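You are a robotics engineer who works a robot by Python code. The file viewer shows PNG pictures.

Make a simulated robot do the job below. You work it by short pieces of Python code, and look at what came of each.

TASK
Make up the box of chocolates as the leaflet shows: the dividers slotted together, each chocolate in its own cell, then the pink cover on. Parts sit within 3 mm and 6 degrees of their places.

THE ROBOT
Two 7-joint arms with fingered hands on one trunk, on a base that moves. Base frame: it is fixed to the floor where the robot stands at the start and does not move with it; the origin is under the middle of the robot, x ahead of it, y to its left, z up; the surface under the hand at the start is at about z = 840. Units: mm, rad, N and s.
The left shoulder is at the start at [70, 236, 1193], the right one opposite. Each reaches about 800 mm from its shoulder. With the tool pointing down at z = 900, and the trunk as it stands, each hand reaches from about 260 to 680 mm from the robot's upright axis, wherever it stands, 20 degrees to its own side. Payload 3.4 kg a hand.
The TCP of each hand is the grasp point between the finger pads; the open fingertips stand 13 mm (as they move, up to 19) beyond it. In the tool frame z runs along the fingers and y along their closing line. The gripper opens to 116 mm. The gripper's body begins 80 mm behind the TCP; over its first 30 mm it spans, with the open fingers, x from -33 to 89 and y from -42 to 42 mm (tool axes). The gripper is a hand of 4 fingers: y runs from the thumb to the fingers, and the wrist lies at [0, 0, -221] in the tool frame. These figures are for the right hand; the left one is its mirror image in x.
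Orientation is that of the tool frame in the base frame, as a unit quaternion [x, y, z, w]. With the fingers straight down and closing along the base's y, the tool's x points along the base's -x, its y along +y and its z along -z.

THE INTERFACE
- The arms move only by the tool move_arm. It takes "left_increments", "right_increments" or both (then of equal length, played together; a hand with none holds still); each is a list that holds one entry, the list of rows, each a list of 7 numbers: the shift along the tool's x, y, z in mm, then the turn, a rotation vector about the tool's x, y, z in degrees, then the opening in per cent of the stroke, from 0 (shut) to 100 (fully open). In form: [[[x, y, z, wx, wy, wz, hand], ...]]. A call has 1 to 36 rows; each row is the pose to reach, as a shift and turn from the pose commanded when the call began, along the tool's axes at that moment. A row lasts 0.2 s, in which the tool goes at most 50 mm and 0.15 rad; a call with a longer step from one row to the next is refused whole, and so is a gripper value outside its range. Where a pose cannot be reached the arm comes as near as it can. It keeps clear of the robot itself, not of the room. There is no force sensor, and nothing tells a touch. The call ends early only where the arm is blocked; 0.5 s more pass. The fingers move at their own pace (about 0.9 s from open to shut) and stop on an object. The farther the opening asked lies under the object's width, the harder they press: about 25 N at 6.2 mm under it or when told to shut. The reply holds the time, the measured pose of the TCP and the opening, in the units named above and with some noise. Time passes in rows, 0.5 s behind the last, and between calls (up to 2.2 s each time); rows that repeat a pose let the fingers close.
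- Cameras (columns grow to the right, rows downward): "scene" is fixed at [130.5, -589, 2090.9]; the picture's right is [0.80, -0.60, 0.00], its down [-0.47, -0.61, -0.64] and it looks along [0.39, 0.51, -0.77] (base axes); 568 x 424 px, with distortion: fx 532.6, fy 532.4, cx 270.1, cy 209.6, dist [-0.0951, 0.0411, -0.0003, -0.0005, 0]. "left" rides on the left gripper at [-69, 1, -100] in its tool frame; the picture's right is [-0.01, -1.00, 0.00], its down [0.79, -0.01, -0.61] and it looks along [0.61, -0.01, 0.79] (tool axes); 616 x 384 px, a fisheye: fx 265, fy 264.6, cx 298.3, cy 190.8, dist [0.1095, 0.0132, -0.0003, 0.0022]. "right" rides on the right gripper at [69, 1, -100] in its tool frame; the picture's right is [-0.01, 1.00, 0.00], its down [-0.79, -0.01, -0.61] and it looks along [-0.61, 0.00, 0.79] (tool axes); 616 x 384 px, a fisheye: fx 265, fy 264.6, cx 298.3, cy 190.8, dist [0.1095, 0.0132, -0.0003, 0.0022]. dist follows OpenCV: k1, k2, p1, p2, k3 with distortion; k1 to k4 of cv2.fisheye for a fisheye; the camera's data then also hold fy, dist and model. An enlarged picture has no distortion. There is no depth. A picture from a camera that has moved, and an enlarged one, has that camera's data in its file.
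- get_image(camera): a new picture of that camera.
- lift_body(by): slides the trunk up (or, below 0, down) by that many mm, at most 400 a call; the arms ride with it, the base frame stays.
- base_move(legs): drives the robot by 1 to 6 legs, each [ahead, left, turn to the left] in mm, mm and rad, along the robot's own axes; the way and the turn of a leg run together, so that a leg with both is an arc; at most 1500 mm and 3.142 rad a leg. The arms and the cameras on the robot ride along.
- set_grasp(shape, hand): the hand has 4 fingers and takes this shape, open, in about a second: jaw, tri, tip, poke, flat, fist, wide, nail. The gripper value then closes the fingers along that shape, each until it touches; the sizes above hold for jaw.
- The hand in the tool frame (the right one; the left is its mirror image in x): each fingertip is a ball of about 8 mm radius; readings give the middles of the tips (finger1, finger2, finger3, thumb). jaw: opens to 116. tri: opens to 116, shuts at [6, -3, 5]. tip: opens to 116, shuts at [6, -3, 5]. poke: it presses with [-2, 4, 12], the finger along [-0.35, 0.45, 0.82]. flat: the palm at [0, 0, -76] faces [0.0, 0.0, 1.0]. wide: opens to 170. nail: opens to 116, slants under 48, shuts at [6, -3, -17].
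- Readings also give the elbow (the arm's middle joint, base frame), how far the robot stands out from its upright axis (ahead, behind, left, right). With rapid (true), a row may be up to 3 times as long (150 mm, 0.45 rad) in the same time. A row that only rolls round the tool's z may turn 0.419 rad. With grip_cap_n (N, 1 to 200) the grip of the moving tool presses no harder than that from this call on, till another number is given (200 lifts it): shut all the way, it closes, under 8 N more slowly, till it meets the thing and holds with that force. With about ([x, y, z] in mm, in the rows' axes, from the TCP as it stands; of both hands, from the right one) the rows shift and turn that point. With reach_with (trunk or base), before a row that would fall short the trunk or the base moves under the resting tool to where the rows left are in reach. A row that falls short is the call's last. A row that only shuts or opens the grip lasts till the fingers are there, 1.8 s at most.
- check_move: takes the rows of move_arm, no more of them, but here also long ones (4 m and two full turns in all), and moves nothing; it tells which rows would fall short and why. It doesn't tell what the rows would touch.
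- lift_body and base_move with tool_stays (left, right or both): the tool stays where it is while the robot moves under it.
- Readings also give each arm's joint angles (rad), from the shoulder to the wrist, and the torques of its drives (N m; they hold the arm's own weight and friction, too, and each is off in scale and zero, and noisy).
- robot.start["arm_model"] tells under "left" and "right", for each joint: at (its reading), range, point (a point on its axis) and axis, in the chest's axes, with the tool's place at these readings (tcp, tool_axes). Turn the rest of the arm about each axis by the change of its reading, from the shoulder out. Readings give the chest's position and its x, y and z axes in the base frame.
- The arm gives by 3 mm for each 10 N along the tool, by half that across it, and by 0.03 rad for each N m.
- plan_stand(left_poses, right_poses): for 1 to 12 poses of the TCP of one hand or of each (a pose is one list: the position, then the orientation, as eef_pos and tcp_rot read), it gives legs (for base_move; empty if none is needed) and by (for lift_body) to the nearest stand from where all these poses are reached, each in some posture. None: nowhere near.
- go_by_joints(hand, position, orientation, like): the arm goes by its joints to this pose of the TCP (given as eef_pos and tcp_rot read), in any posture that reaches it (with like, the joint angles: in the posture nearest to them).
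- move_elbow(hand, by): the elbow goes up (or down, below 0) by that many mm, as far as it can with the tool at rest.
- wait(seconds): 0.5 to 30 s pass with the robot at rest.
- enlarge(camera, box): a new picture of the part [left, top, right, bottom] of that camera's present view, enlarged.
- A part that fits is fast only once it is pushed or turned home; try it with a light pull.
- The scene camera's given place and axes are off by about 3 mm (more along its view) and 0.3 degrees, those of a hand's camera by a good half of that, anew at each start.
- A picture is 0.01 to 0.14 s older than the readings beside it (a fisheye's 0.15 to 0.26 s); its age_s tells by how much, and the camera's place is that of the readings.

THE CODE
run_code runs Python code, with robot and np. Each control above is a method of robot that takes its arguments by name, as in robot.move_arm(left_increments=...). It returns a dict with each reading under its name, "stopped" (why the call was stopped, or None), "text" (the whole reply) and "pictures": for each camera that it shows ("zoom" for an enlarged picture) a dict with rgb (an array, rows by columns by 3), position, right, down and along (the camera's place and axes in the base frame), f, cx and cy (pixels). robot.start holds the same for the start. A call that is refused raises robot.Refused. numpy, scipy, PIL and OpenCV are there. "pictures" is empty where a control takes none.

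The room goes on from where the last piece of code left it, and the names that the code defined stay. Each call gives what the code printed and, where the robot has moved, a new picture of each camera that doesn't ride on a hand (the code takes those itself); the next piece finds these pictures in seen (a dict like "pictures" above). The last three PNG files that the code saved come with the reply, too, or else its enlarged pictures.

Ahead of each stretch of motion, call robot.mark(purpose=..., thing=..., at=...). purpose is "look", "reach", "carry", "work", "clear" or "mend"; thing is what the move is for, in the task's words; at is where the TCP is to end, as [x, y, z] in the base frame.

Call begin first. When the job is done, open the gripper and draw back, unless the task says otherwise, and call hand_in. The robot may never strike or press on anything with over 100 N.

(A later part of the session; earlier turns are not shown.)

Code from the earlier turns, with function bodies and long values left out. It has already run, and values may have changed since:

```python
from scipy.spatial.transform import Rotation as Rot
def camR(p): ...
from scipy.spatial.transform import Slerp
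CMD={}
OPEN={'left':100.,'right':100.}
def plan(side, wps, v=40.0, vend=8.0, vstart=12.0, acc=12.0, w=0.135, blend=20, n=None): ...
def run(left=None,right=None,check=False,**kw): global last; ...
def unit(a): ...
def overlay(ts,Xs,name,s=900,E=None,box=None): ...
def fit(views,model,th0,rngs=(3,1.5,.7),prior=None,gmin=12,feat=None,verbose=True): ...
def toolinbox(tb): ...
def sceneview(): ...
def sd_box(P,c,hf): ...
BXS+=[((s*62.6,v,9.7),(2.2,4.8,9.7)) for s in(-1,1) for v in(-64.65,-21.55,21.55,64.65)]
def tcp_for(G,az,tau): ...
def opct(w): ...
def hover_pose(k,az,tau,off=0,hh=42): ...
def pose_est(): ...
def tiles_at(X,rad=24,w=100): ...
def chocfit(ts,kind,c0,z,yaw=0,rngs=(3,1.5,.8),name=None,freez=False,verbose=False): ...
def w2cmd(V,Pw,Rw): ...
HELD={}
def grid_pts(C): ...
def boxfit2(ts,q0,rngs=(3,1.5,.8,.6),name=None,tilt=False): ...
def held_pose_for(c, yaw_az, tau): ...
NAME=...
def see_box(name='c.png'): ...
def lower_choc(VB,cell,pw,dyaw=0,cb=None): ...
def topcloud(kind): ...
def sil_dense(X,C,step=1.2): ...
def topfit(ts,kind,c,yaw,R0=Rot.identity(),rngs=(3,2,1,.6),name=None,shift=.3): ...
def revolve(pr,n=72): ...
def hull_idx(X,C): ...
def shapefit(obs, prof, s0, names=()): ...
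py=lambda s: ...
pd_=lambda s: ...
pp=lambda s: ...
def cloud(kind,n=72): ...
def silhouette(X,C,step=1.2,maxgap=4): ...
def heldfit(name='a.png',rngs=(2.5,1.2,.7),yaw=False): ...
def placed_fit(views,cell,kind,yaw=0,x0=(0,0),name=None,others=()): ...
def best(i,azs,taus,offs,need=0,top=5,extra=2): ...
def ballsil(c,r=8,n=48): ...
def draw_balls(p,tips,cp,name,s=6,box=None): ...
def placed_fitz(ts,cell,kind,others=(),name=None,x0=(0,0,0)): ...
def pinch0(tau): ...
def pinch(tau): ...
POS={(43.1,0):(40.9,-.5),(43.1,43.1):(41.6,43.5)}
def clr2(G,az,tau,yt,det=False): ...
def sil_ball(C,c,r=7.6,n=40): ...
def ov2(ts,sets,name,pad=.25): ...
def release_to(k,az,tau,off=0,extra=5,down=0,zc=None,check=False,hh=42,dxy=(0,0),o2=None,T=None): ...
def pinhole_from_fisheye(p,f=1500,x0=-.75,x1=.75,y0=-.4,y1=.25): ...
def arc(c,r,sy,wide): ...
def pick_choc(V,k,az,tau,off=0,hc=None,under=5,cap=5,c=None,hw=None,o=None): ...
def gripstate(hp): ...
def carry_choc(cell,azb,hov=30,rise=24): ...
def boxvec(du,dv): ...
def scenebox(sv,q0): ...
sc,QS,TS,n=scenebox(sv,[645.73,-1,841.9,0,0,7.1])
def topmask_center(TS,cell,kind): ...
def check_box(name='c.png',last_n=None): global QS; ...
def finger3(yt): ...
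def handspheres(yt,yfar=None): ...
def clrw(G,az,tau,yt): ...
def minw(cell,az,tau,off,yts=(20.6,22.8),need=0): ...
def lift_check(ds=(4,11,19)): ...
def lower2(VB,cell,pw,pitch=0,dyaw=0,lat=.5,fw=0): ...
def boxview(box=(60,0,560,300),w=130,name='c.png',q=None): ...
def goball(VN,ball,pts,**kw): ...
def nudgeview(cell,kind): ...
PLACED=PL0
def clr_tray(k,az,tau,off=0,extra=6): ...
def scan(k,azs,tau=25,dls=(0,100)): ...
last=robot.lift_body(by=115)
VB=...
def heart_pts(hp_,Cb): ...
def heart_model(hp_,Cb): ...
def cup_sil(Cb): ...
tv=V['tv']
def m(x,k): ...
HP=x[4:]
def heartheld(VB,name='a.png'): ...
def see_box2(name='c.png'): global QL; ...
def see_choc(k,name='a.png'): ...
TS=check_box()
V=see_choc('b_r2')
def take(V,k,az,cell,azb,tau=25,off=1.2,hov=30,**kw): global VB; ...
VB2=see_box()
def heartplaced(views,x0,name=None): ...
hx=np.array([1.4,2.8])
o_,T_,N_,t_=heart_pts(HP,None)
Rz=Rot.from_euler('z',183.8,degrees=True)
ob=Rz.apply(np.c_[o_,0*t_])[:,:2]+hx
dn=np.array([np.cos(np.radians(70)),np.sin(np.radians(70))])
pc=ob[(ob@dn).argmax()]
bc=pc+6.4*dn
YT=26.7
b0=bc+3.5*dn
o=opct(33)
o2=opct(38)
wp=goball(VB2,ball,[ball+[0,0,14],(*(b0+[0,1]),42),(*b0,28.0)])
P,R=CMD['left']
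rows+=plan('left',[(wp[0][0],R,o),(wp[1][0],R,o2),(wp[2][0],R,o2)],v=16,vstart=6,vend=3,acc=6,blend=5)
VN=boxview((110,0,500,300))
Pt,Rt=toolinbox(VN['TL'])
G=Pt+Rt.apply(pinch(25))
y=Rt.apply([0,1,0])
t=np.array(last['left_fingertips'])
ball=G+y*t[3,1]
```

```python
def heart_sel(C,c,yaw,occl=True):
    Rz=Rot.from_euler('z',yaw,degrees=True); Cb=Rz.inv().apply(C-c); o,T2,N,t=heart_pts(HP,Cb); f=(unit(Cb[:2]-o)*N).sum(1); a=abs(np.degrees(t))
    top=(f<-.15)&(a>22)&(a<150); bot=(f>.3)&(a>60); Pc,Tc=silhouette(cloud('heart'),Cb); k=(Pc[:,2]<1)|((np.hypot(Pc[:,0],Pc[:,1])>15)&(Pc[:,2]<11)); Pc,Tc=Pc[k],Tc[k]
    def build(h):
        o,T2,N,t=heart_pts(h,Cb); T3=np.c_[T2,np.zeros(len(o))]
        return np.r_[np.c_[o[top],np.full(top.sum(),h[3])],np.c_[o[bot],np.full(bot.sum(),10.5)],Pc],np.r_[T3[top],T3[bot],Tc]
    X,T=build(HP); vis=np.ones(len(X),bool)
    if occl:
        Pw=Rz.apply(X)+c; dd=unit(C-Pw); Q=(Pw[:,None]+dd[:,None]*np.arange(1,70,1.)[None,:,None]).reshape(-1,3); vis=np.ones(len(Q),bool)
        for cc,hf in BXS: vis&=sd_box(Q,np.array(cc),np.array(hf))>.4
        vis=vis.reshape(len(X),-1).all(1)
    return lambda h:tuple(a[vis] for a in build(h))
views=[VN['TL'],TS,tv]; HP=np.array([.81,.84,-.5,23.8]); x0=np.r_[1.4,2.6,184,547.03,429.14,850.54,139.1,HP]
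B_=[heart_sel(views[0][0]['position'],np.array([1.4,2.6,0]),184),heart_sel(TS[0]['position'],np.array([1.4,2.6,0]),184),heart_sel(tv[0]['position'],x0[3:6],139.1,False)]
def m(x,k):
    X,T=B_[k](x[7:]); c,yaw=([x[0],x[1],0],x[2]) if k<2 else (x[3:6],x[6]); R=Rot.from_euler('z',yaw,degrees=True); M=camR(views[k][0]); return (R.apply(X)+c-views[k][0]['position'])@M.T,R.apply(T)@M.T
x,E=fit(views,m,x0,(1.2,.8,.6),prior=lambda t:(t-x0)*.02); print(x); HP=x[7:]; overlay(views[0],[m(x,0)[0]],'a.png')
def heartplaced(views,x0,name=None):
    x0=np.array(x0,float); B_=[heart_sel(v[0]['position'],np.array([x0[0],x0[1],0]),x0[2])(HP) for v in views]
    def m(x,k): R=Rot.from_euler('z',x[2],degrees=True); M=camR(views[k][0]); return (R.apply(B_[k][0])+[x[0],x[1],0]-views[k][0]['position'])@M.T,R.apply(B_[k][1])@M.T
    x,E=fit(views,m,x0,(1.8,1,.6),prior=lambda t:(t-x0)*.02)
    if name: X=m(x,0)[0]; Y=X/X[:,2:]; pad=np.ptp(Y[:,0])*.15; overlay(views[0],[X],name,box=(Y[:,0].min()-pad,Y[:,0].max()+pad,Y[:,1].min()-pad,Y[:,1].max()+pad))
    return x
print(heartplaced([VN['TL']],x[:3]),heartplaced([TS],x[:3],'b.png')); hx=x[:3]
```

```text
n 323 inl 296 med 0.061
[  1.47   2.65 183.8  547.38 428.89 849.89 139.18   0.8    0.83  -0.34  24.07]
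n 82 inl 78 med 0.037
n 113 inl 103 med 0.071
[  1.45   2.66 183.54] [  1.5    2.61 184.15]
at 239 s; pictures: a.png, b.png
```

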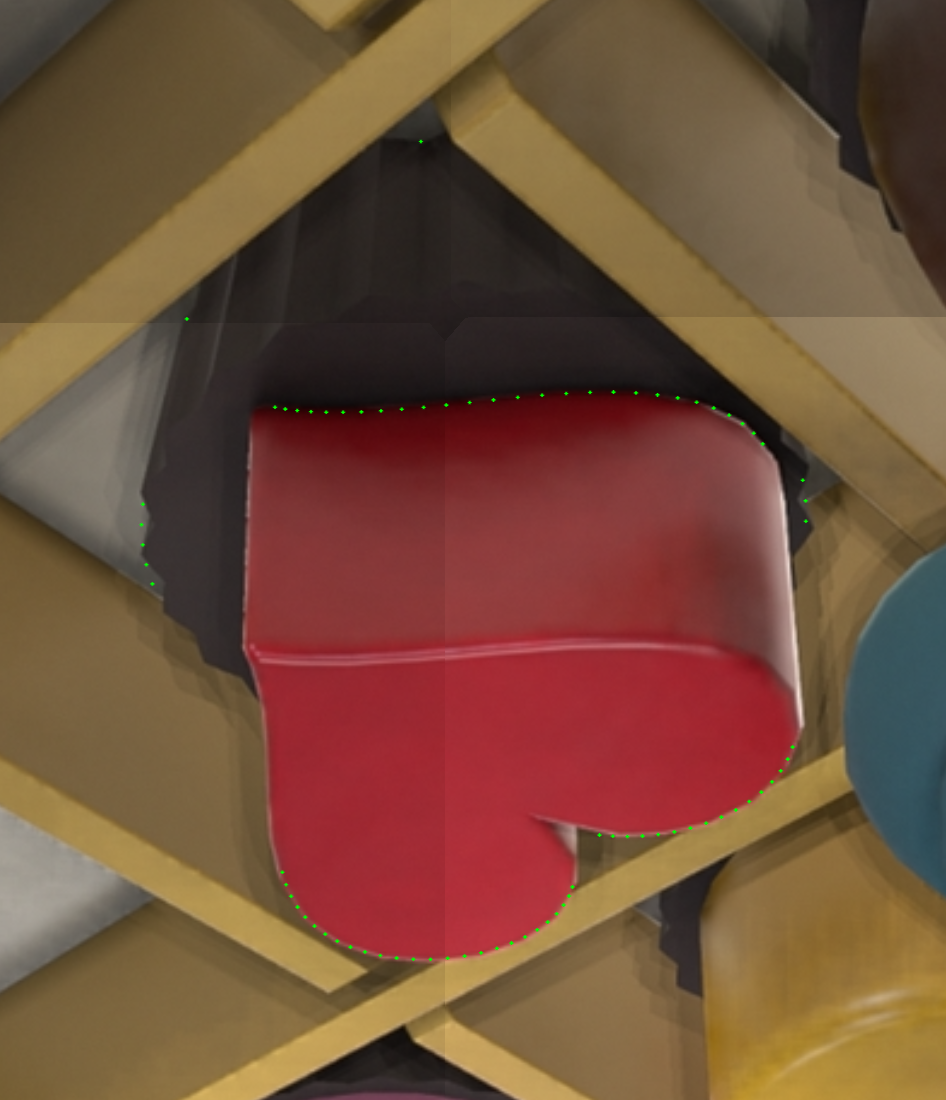

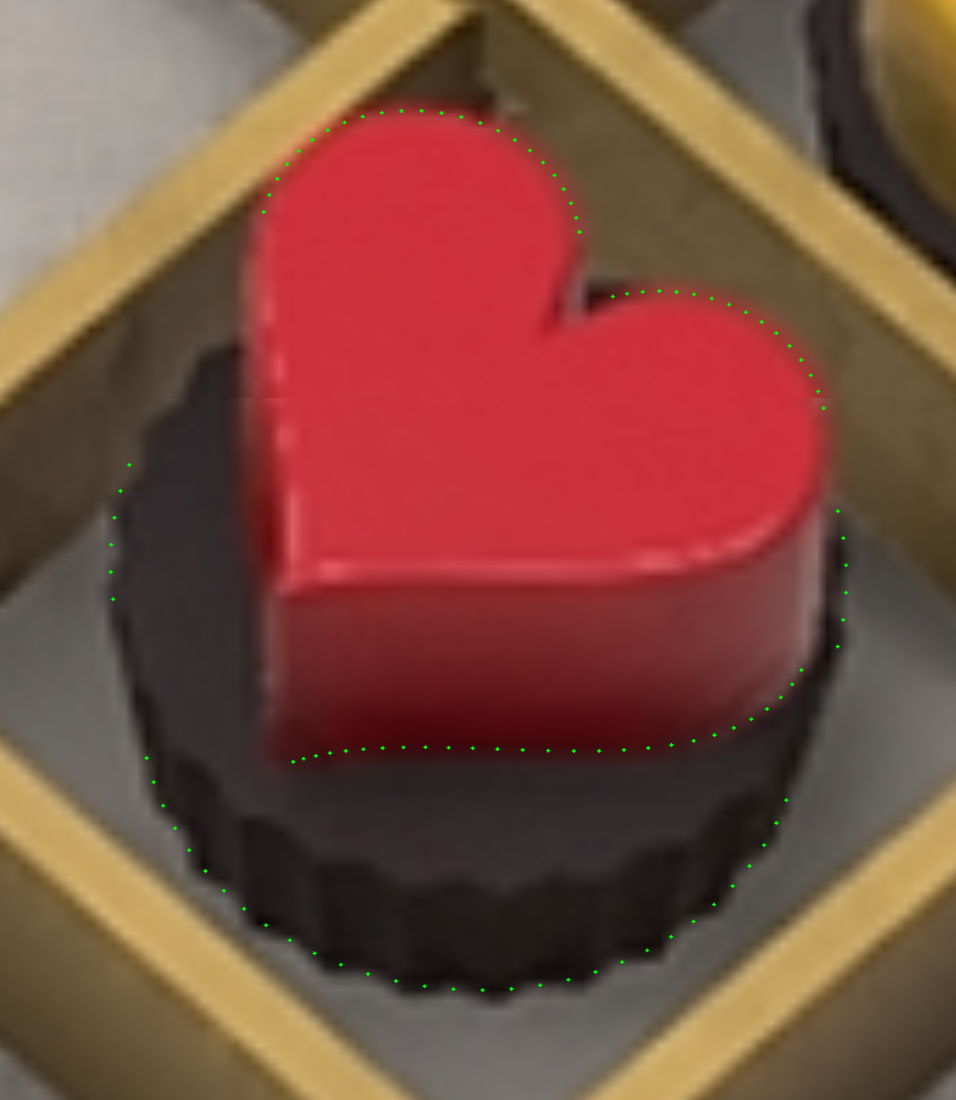

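```python
o_,T_,N_,t_=heart_pts(HP,None); ob=Rot.from_euler('z',hx[2],degrees=True).apply(np.c_[o_,0*t_])[:,:2]+hx[:2]
dn=np.array([np.cos(np.radians(74)),np.sin(np.radians(74))]); pc=ob[(ob@dn).argmax()]; bc=pc+6.7*dn; print('contact',pc,'ball',bc,'arm',np.cross(pc-hx[:2],-dn))
wp=goball(VN,ball,[(*(bc+dn*1.2),27.9),(*(bc-dn*.6),27.9),(*(bc-dn*2),27.9),(*(bc-dn*2.8),27.9)])
run(wp)
VN2=boxview((110,0,500,300)); Pt,Rt=toolinbox(VN2['TL']); G=Pt+Rt.apply(pinch(25)); y=Rt.apply([0,1,0]); t=np.array(last['left_fingertips']); print('ball',G+y*t[3,1])
print(heartplaced([VN2['TL']],[.6,0.2,182],'a.png'))
```

```text
contact [ 6.48 15.78] ball [ 8.32 22.22] arm -1.1949667700418787
left t 239.8 P [652.2  -9.  883.4] dP [0.51 1.9  0.45] az 142.0 dR [0.04, -0.06, 0.19] open 36.6 q [-0.05, 0.18, -0.09, 1.63, 0.02, -1.14, -1.21] elb [406.0, 299.0, 1117.0] chz 1387.9
box [649.01   2.97 845.65   0.     0.     6.71] n 279 inl 258
ball [ 7.55 19.66 27.76]
n 84 inl 80 med 0.047
[ -0.34  -1.22 184.81]
at 240 s; pictures: scene, c.png, a.png
```

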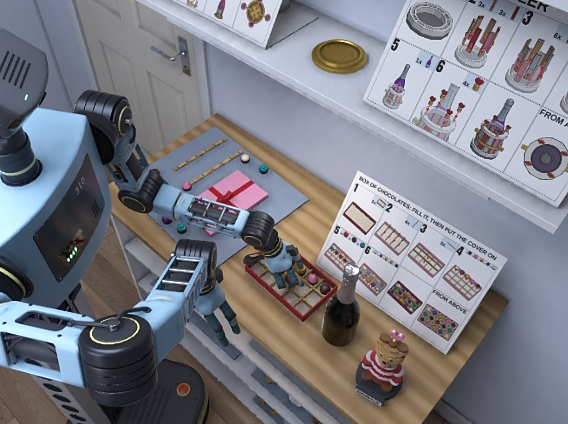

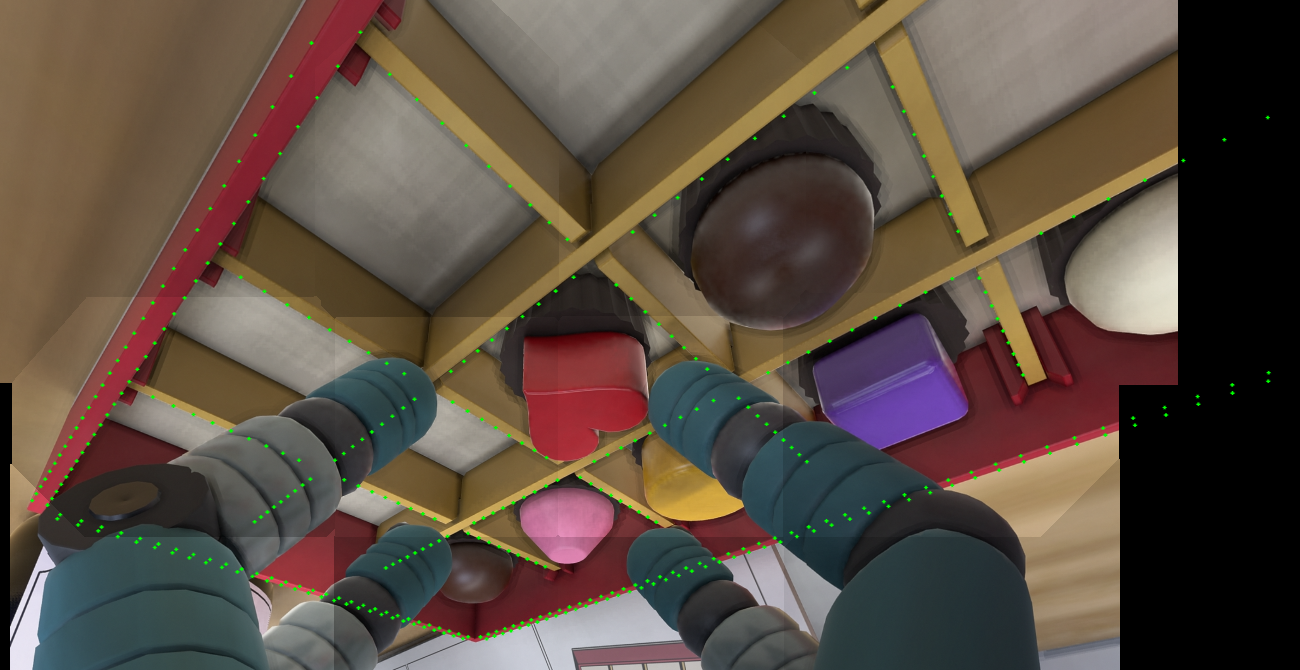

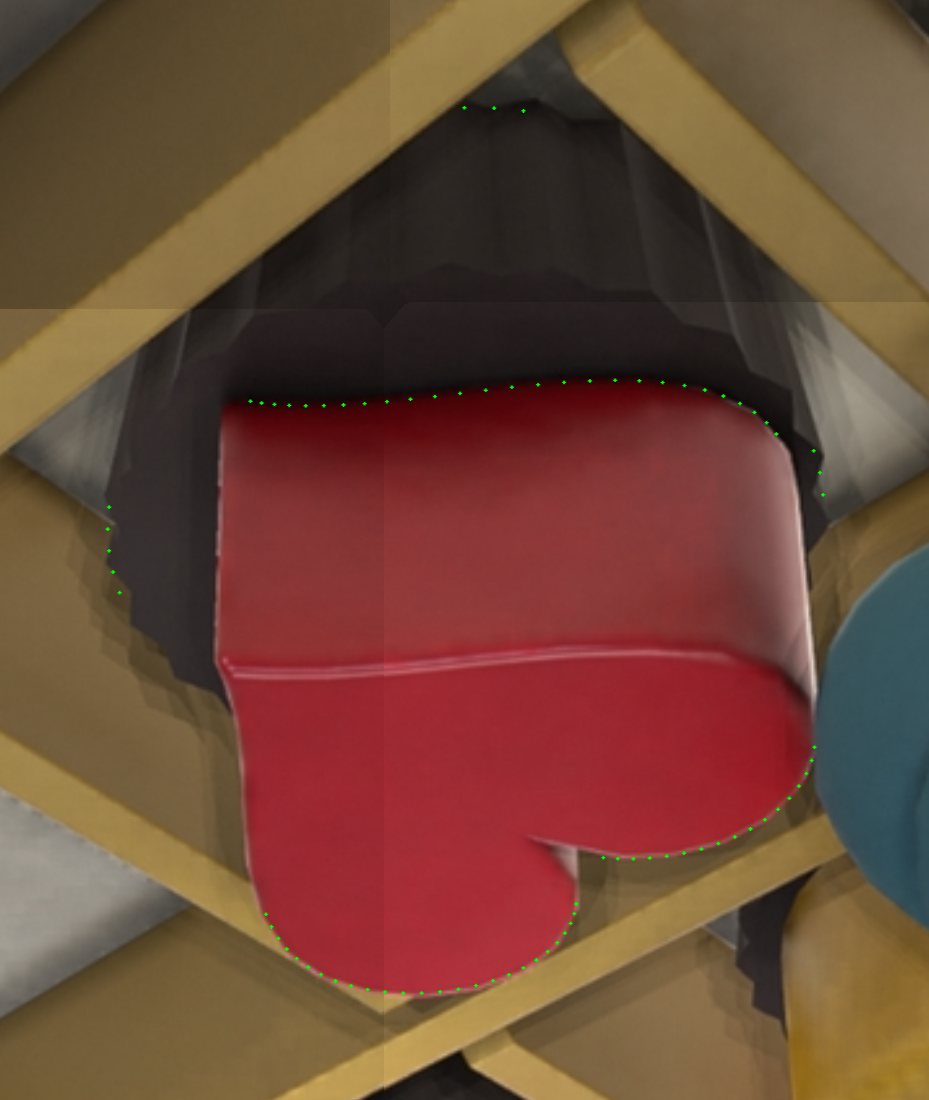

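```python
hx=np.array([-.34,-1.22,184.8]); Rz=Rot.from_euler('z',hx[2],degrees=True)
tt_=np.radians(np.arange(-180,180,1.)); ob=np.c_[HP[2]-HP[0]*(13*np.cos(tt_)-5*np.cos(2*tt_)-2*np.cos(3*tt_)-np.cos(4*tt_)),HP[1]*16*np.sin(tt_)**3]; ob=Rz.apply(np.c_[ob,0*tt_])[:,:2]+hx[:2]
from scipy.spatial import ConvexHull
hv=ob[ConvexHull(ob).vertices]; L_=np.linalg.norm(np.roll(hv,-1,0)-hv,axis=1); 
for i in np.argsort(-L_)[:3]: print(hv[i],hv[(i+1)%len(hv)],L_[i])
i=[i for i in np.argsort(-L_)[:3] if (hv[i]+hv[(i+1)%len(hv)])[1]<-8 and (hv[i]+hv[(i+1)%len(hv)])[0]<0][0]; a_,b_=hv[i],hv[(i+1)%len(hv)]
if a_[0]>b_[0]: a_,b_=b_,a_
tg=unit(b_-a_); dn=np.array([-tg[1],tg[0]]); dn*=np.sign(dn[1]); pc=a_+tg*3.0; bc=pc-dn*7.7; print('pc',pc,'push dir',dn,'arm',np.cross(pc-hx[:2],dn),'ball',bc,'gap to true outline',np.linalg.norm(ob-bc,axis=1).min())
YT=23.2; Gt=lambda b:b-y[:2]*YT
POS[(0,0)]=tuple(hx[:2]); POS[(0,43.1)]=(-1,42.4); keep=PLACED; PLACED=[p for p in PLACED if p[1]!='heart']; print([clr2((*Gt(bc+dn*s),27.8),135,25,YT,True) for s in(-3,0,2)]); PLACED=keep
print('thumb',Gt(bc-dn*3)-y[:2]*YT,np.linalg.norm(ob-(Gt(bc-dn*3)-y[:2]*YT),axis=1).min(),'pinch now',G,'to',Gt(bc))
```

```text
[-3.62  8.88] [-13.61  -2.33] 15.01812927363941
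[-13.61  -2.33] [ -1.89 -11.73] 15.01812927363941
[10.08 -6.85] [9.   6.07] 12.973977265247807
pc [-11.27  -4.21] push dir [0.63 0.78] arm -6.656515638779801 ball [-16.08 -10.22] gap to true outline 8.263776376451629
[(np.float64(0.4), np.float64(7.5)), (np.float64(0.4), np.float64(7.5)), (np.float64(0.4), np.float64(7.5))]
thumb [14.76 20.34] 12.589293189680506 pinch now [-11.35   0.66  27.77] to [0.28 6.23]
at 240 s; pictures: none, as the robot has not moved
```

```python
G=Pt+Rt.apply(pinch(25)); o=opct(31)
wp=goball(VN2,G,[(*(G[:2]*.5+Gt(bc-dn*2.5)*.5),28.2),(*Gt(bc-dn*2.5),28.1),(*Gt(bc-dn*.8),28),(*Gt(bc+dn*.5),28),(*Gt(bc+dn*1.3),28)])
run([(p,r,opct(w_)) for (p,r,_),w_ in zip(wp,(34,31,31,31,31))])
VN3=boxview((110,0,500,300)); Pt,Rt=toolinbox(VN3['TL']); G=Pt+Rt.apply(pinch(25)); y=Rt.apply([0,1,0]); t=np.array(last['left_fingertips']); print('ball',G+y*t[0,1],t)
print(heartplaced([VN3['TL']],[0,-.6,183],'a.png'))
```

```text
left t 241.7 P [664.2  -2.1 883.4] dP [0.92 0.82 0.22] az 141.9 dR [-0.04, -0.03, 0.06] open 31.9 q [-0.05, 0.2, -0.07, 1.62, 0.06, -1.14, -1.23] elb [409.0, 305.0, 1121.0] chz 1387.9
box [649.77   2.13 845.35   0.     0.     6.73] n 259 inl 236
ball [-15.94 -10.17  28.47] [[-19.1  24.2   4.1]
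 [ 18.8  24.    5.5]
 [ 18.9 -24.4   4.2]
 [-18.5 -23.4   4.3]]
n 91 inl 84 med 0.058
[ -0.33  -1.11 184.69]
at 242 s; pictures: scene, c.png, a.png
```

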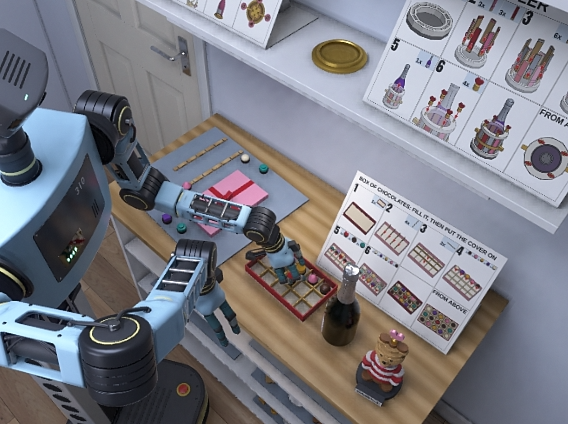

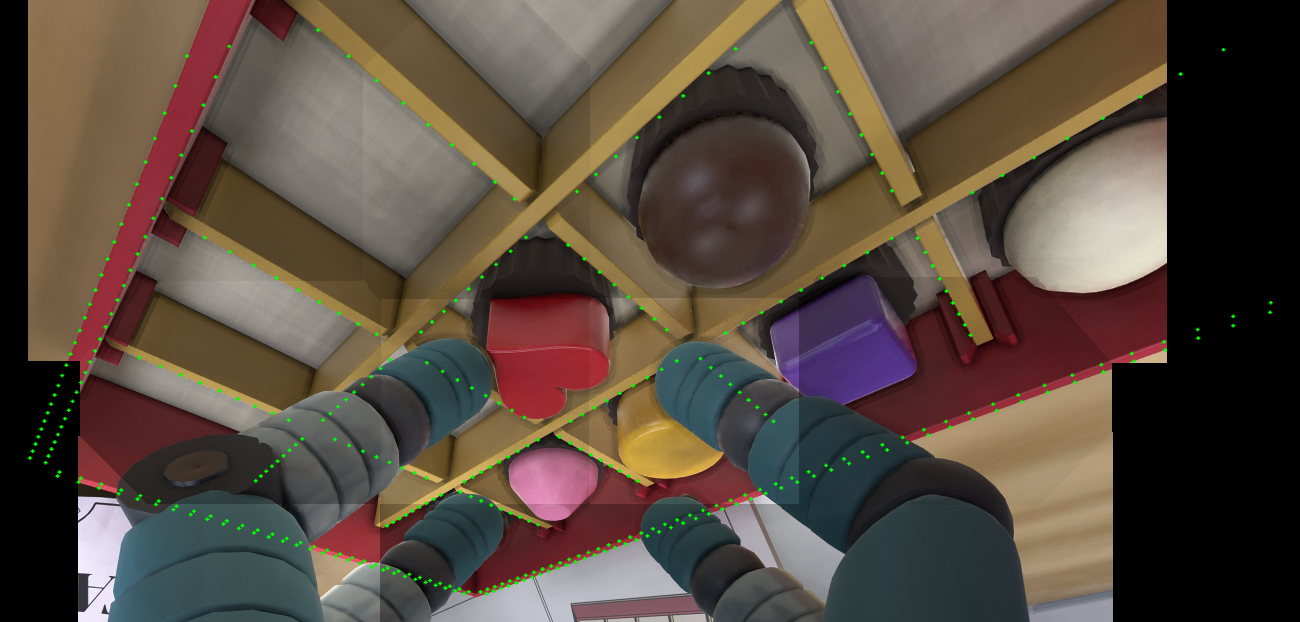

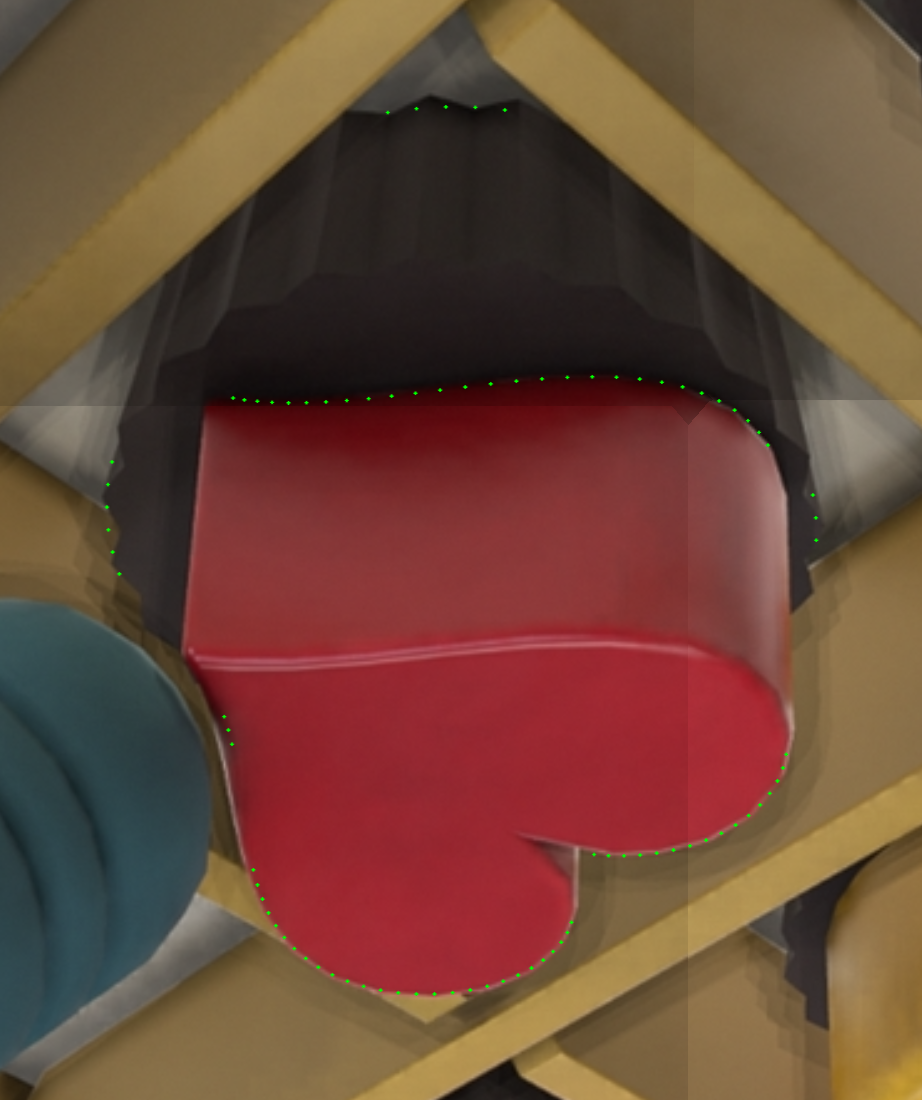

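```python
wp=goball(VN3,G,[G+np.r_[dn*s,-.3] for s in(1.2,2.3)]); run(wp)
VN3=boxview((110,0,500,300)); Pt,Rt=toolinbox(VN3['TL']); G=Pt+Rt.apply(pinch(25)); y=Rt.apply([0,1,0]); t=np.array(last['left_fingertips']); print('ball',G+y*t[0,1],t)
print(heartplaced([VN3['TL']],[0,-.6,183],'a.png'))
```

```text
left t 243.0 P [665.    0.2 882.8] dP [ 0.5   1.17 -0.08] az 142.0 dR [0.04, -0.06, 0.19] open 31.9 q [-0.05, 0.21, -0.07, 1.62, 0.06, -1.13, -1.24] elb [413.0, 304.0, 1117.0] chz 1387.9
box [648.61   2.56 845.52   0.     0.     6.74] n 254 inl 231
ball [-14.07  -8.4   27.51] [[-19.1  24.2   4.1]
 [ 18.8  24.    5.5]
 [ 18.9 -24.4   4.2]
 [-18.5 -23.4   4.3]]
n 94 inl 80 med 0.046
[  1.63   0.74 181.69]
at 243 s; pictures: scene, c.png, a.png
```

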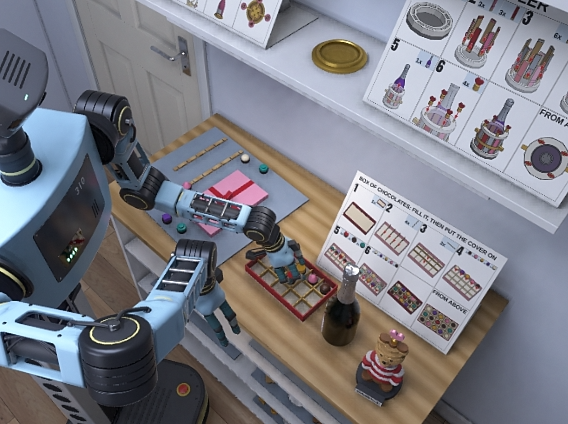

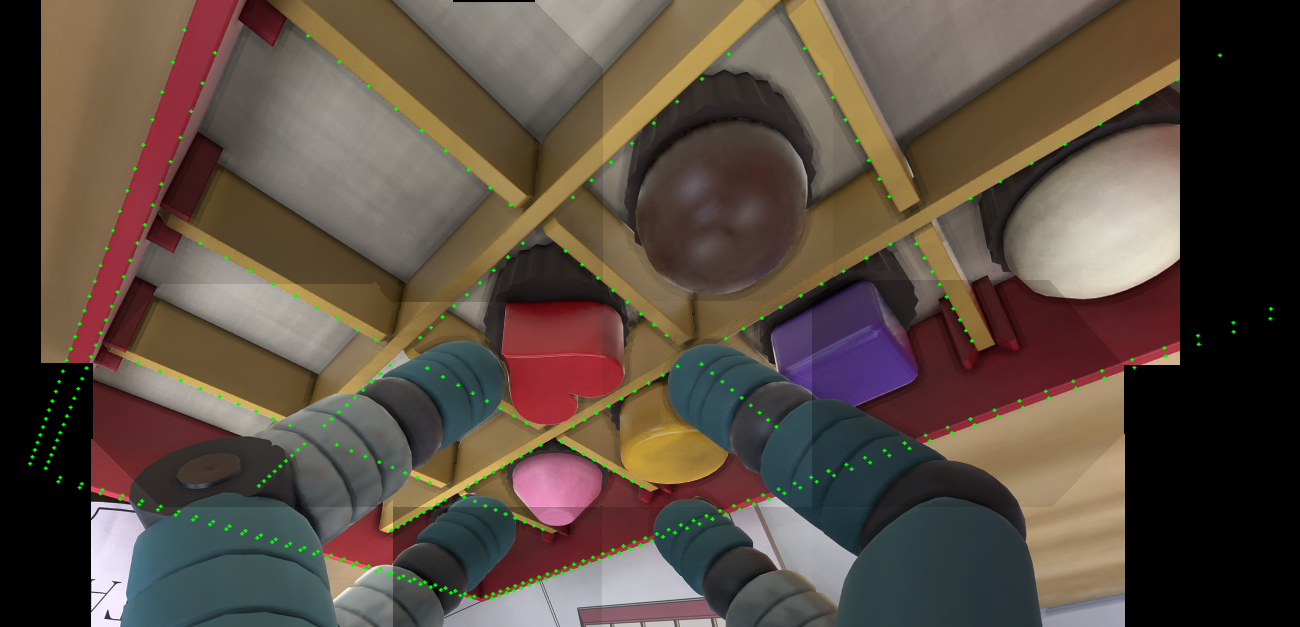

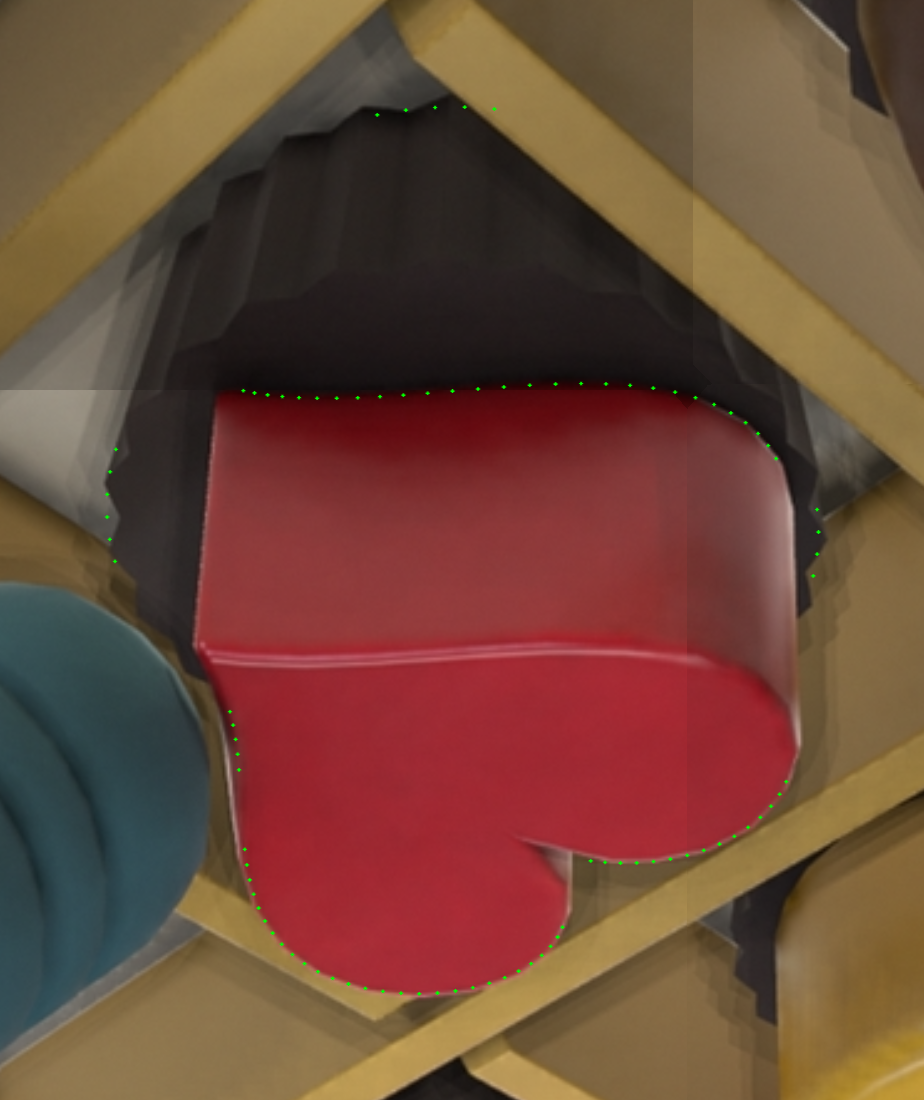

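```python
def go_next(k,az,tau,off=1,back=None,o2=None,hh=44):
    P,R=CMD['left']; o=OPEN['left']; T,Rt=hover_pose(k,az,tau,off,hh); o2=o2 or opct(38); d=unit((T-P)*[1,1,0]); sl=Slerp([0,1],Rot.concatenate([R,Rt]))
    b=np.r_[boxvec(*back),0] if back is not None else np.zeros(3); zc=max(P[2]+36,T[2]+12); A=P+d*25; A[2]=zc; B=T-d*30; B[2]=zc
    rows=plan('left',[(P+b+[0,0,3],R,o),(P+b+[0,0,22],R,o),(A,sl(.04),o),(B,sl(.96),o2),(T,Rt,o2)],vstart=4,vend=5,blend=6)
    robot.mark(purpose='reach',thing=NAME[k]+' chocolate',at=(T-[0,0,33]).tolist()); run(rows)
go_next('b_r1',168,25,back=-dn*2)
def check_box(name='c.png',last_n=None):
    global QS
    sc,QS,TS,n=scenebox(sceneview(),QS); print('scene box',QS,sc,n); Xs=[]; C=TS[0]['position']; M=camR(TS[0])
    for cell,kind,yaw in PLACED[-(last_n or 99):]:
        x,ni,n,X=topmask_center(TS,cell,kind); Xs.append(X)
        if kind=='heart': x=heartplaced([TS],x)
        POS[cell]=tuple(np.array(cell)+x[:2])
        print(kind,np.round(cell),'off',x[:2],'|%.1f|'%np.hypot(*x[:2]),'yaw %.1f'%x[2] if kind in('cube','heart') else '',ni,n)
    X=(np.array([[u,v,w] for u in(-70,70) for v in(-112,112) for w in(0,30)])-C)@M.T; a=X[:,0]/X[:,2]; b=X[:,1]/X[:,2]
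    overlay(TS,Xs,name,box=(a.min(),a.max(),b.min(),b.max())); return TS
TS=check_box()
V=see_choc('b_r1')
```

```text
left t 246.1 P [535.  207.2 901.8] dP [ 0.32  0.58 -1.17] az 168.0 dR [-0.16, -0.07, -0.03] open 37.1 q [-0.9, -0.0, 0.1, 2.26, -0.2, -1.0, -0.86] elb [239.0, 435.0, 1194.0] chz 1388.7
scene box [647.43  -0.1  841.67  -0.07   0.15   6.81] 372 400
yellow [43.  0.] off [-2.22  0.93] |2.4|  58 58
cube [43. 43.] off [-1.78  0.53] |1.9| yaw 2.1 65 92
pink [ 43. -43.] off [-0.09 -0.24] |0.3|  57 60
dome [43. 86.] off [0.29 0.18] |0.3|  58 58
dome [ 43. -86.] off [ 1.5 -0.8] |1.7|  62 62
n 113 inl 106 med 0.070
heart [0 0] off [1.67 0.64] |1.8| yaw 182.3 89 102
dome [ 0. 43.] off [-1.   -1.19] |1.6|  54 54
b_r1 fit [514.96 213.08 849.8   -0.21] free z [516.01 212.78 848.53  -0.21] 82 82 expected [517.71 210.21  -0.21]
at 247 s; pictures: scene, c.png, a.png
```

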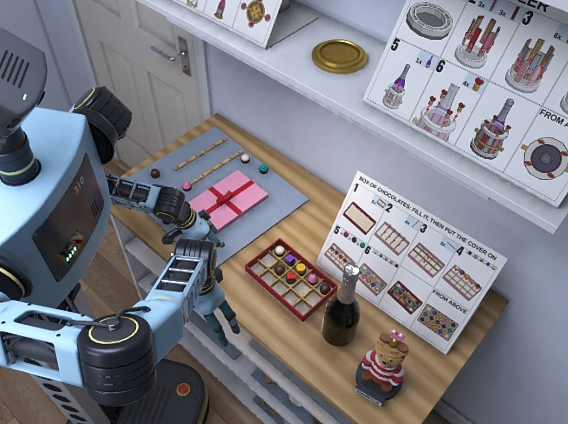

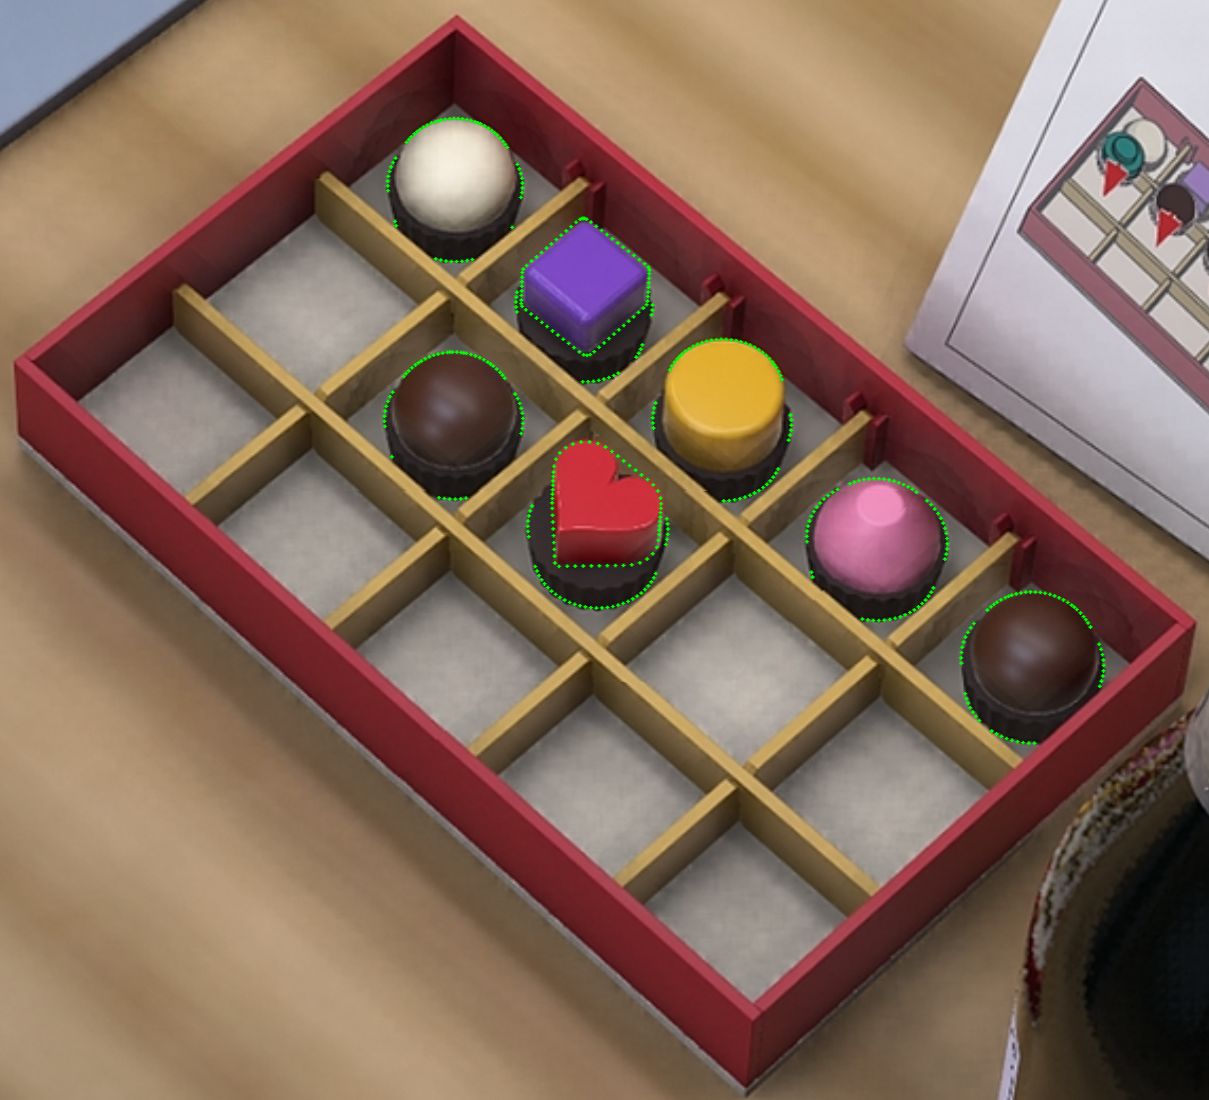

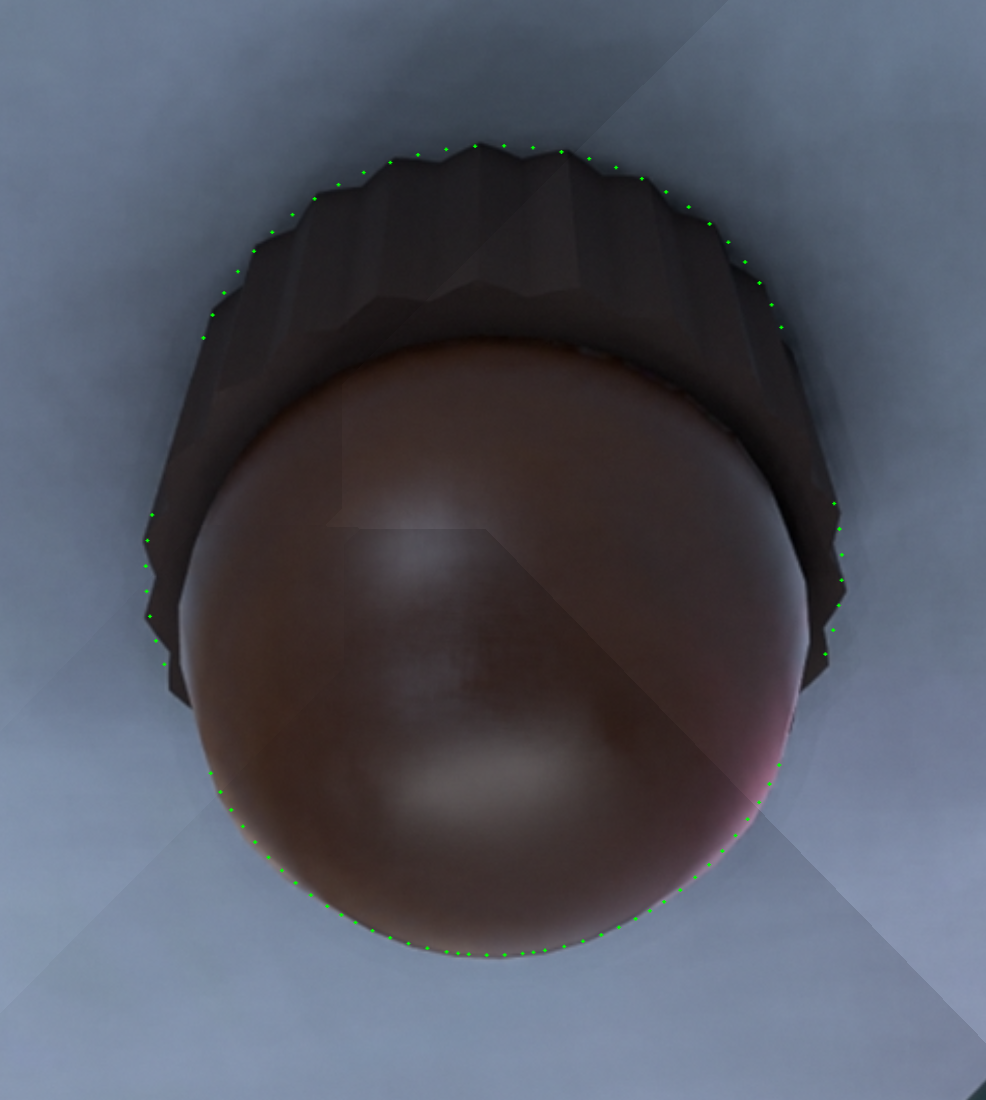

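```python
take(V,'b_r1',168,(0,-43.1),130,off=1.5)
```

```text
left t 248.6 P [531.6 210.5 869.7] dP [-0.61  1.84  0.83] az 168.0 dR [-0.0, -0.28, 0.02] open 27.1 q [-0.87, -0.0, 0.1, 2.13, -0.23, -0.92, -0.84] elb [243.0, 428.0, 1189.0] chz 1388.7
[[-19.4, 21.3, 4.2], [20.0, 16.4, 3.5], [18.1, -16.5, 2.5], [-17.6, -21.2, 3.8]]
n 91 inl 77 med 0.081
in-hand shift [-0.48  0.39  0.89  0.    0.  ] with pitch free [-0.49  0.39  0.9  -0.45  0.  ]
chord 1.4 side -0.4 hc 10.4 near 21.25 far 16.45
left t 249.7 P [531.8 209.8 888.3] dP [-0.41  1.14  0.43] az 168.0 dR [-0.11, -0.27, 0.0] open 26.2 q [-0.89, -0.0, 0.1, 2.2, -0.22, -0.96, -0.85] elb [241.0, 436.0, 1196.0] chz 1388.6
n 91 inl 85 med 0.061
in-hand shift [0.51 0.13 0.22 0.   0.  ] with pitch free [0.51 0.13 0.21 0.17 0.  ]
chord 2.0 side -0.5 hc 10.4 near 21.25 far 15.25
left t 252.7 P [667.5 -51.8 896.6] dP [-0.39  1.18  0.63] az 137.1 dR [0.08, 0.15, 0.31] open 24.5 q [0.1, 0.18, -0.13, 1.51, 0.07, -1.16, -1.29] elb [433.0, 264.0, 1120.0] chz 1387.8
box [648.43   3.14 845.39   0.     0.     6.54] n 235 inl 212
n 91 inl 84 med 0.085
in-hand shift [-0.13  0.04  0.14  0.    0.  ] with pitch free [-0.13  0.04  0.16 -0.42  0.  ]
chocolate base in box [  1.61 -44.75  30.8 ] axis [ 0.14 -0.09 57.3 ] pinch [  0.81 -42.93  41.4 ] [[-18.6, 21.0, 5.9], [18.7, 16.6, 5.0], [18.8, -15.8, 3.7], [-17.6, -20.5, 3.5]]
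at 253 s; pictures: scene, b.png, c.png, a.png
```

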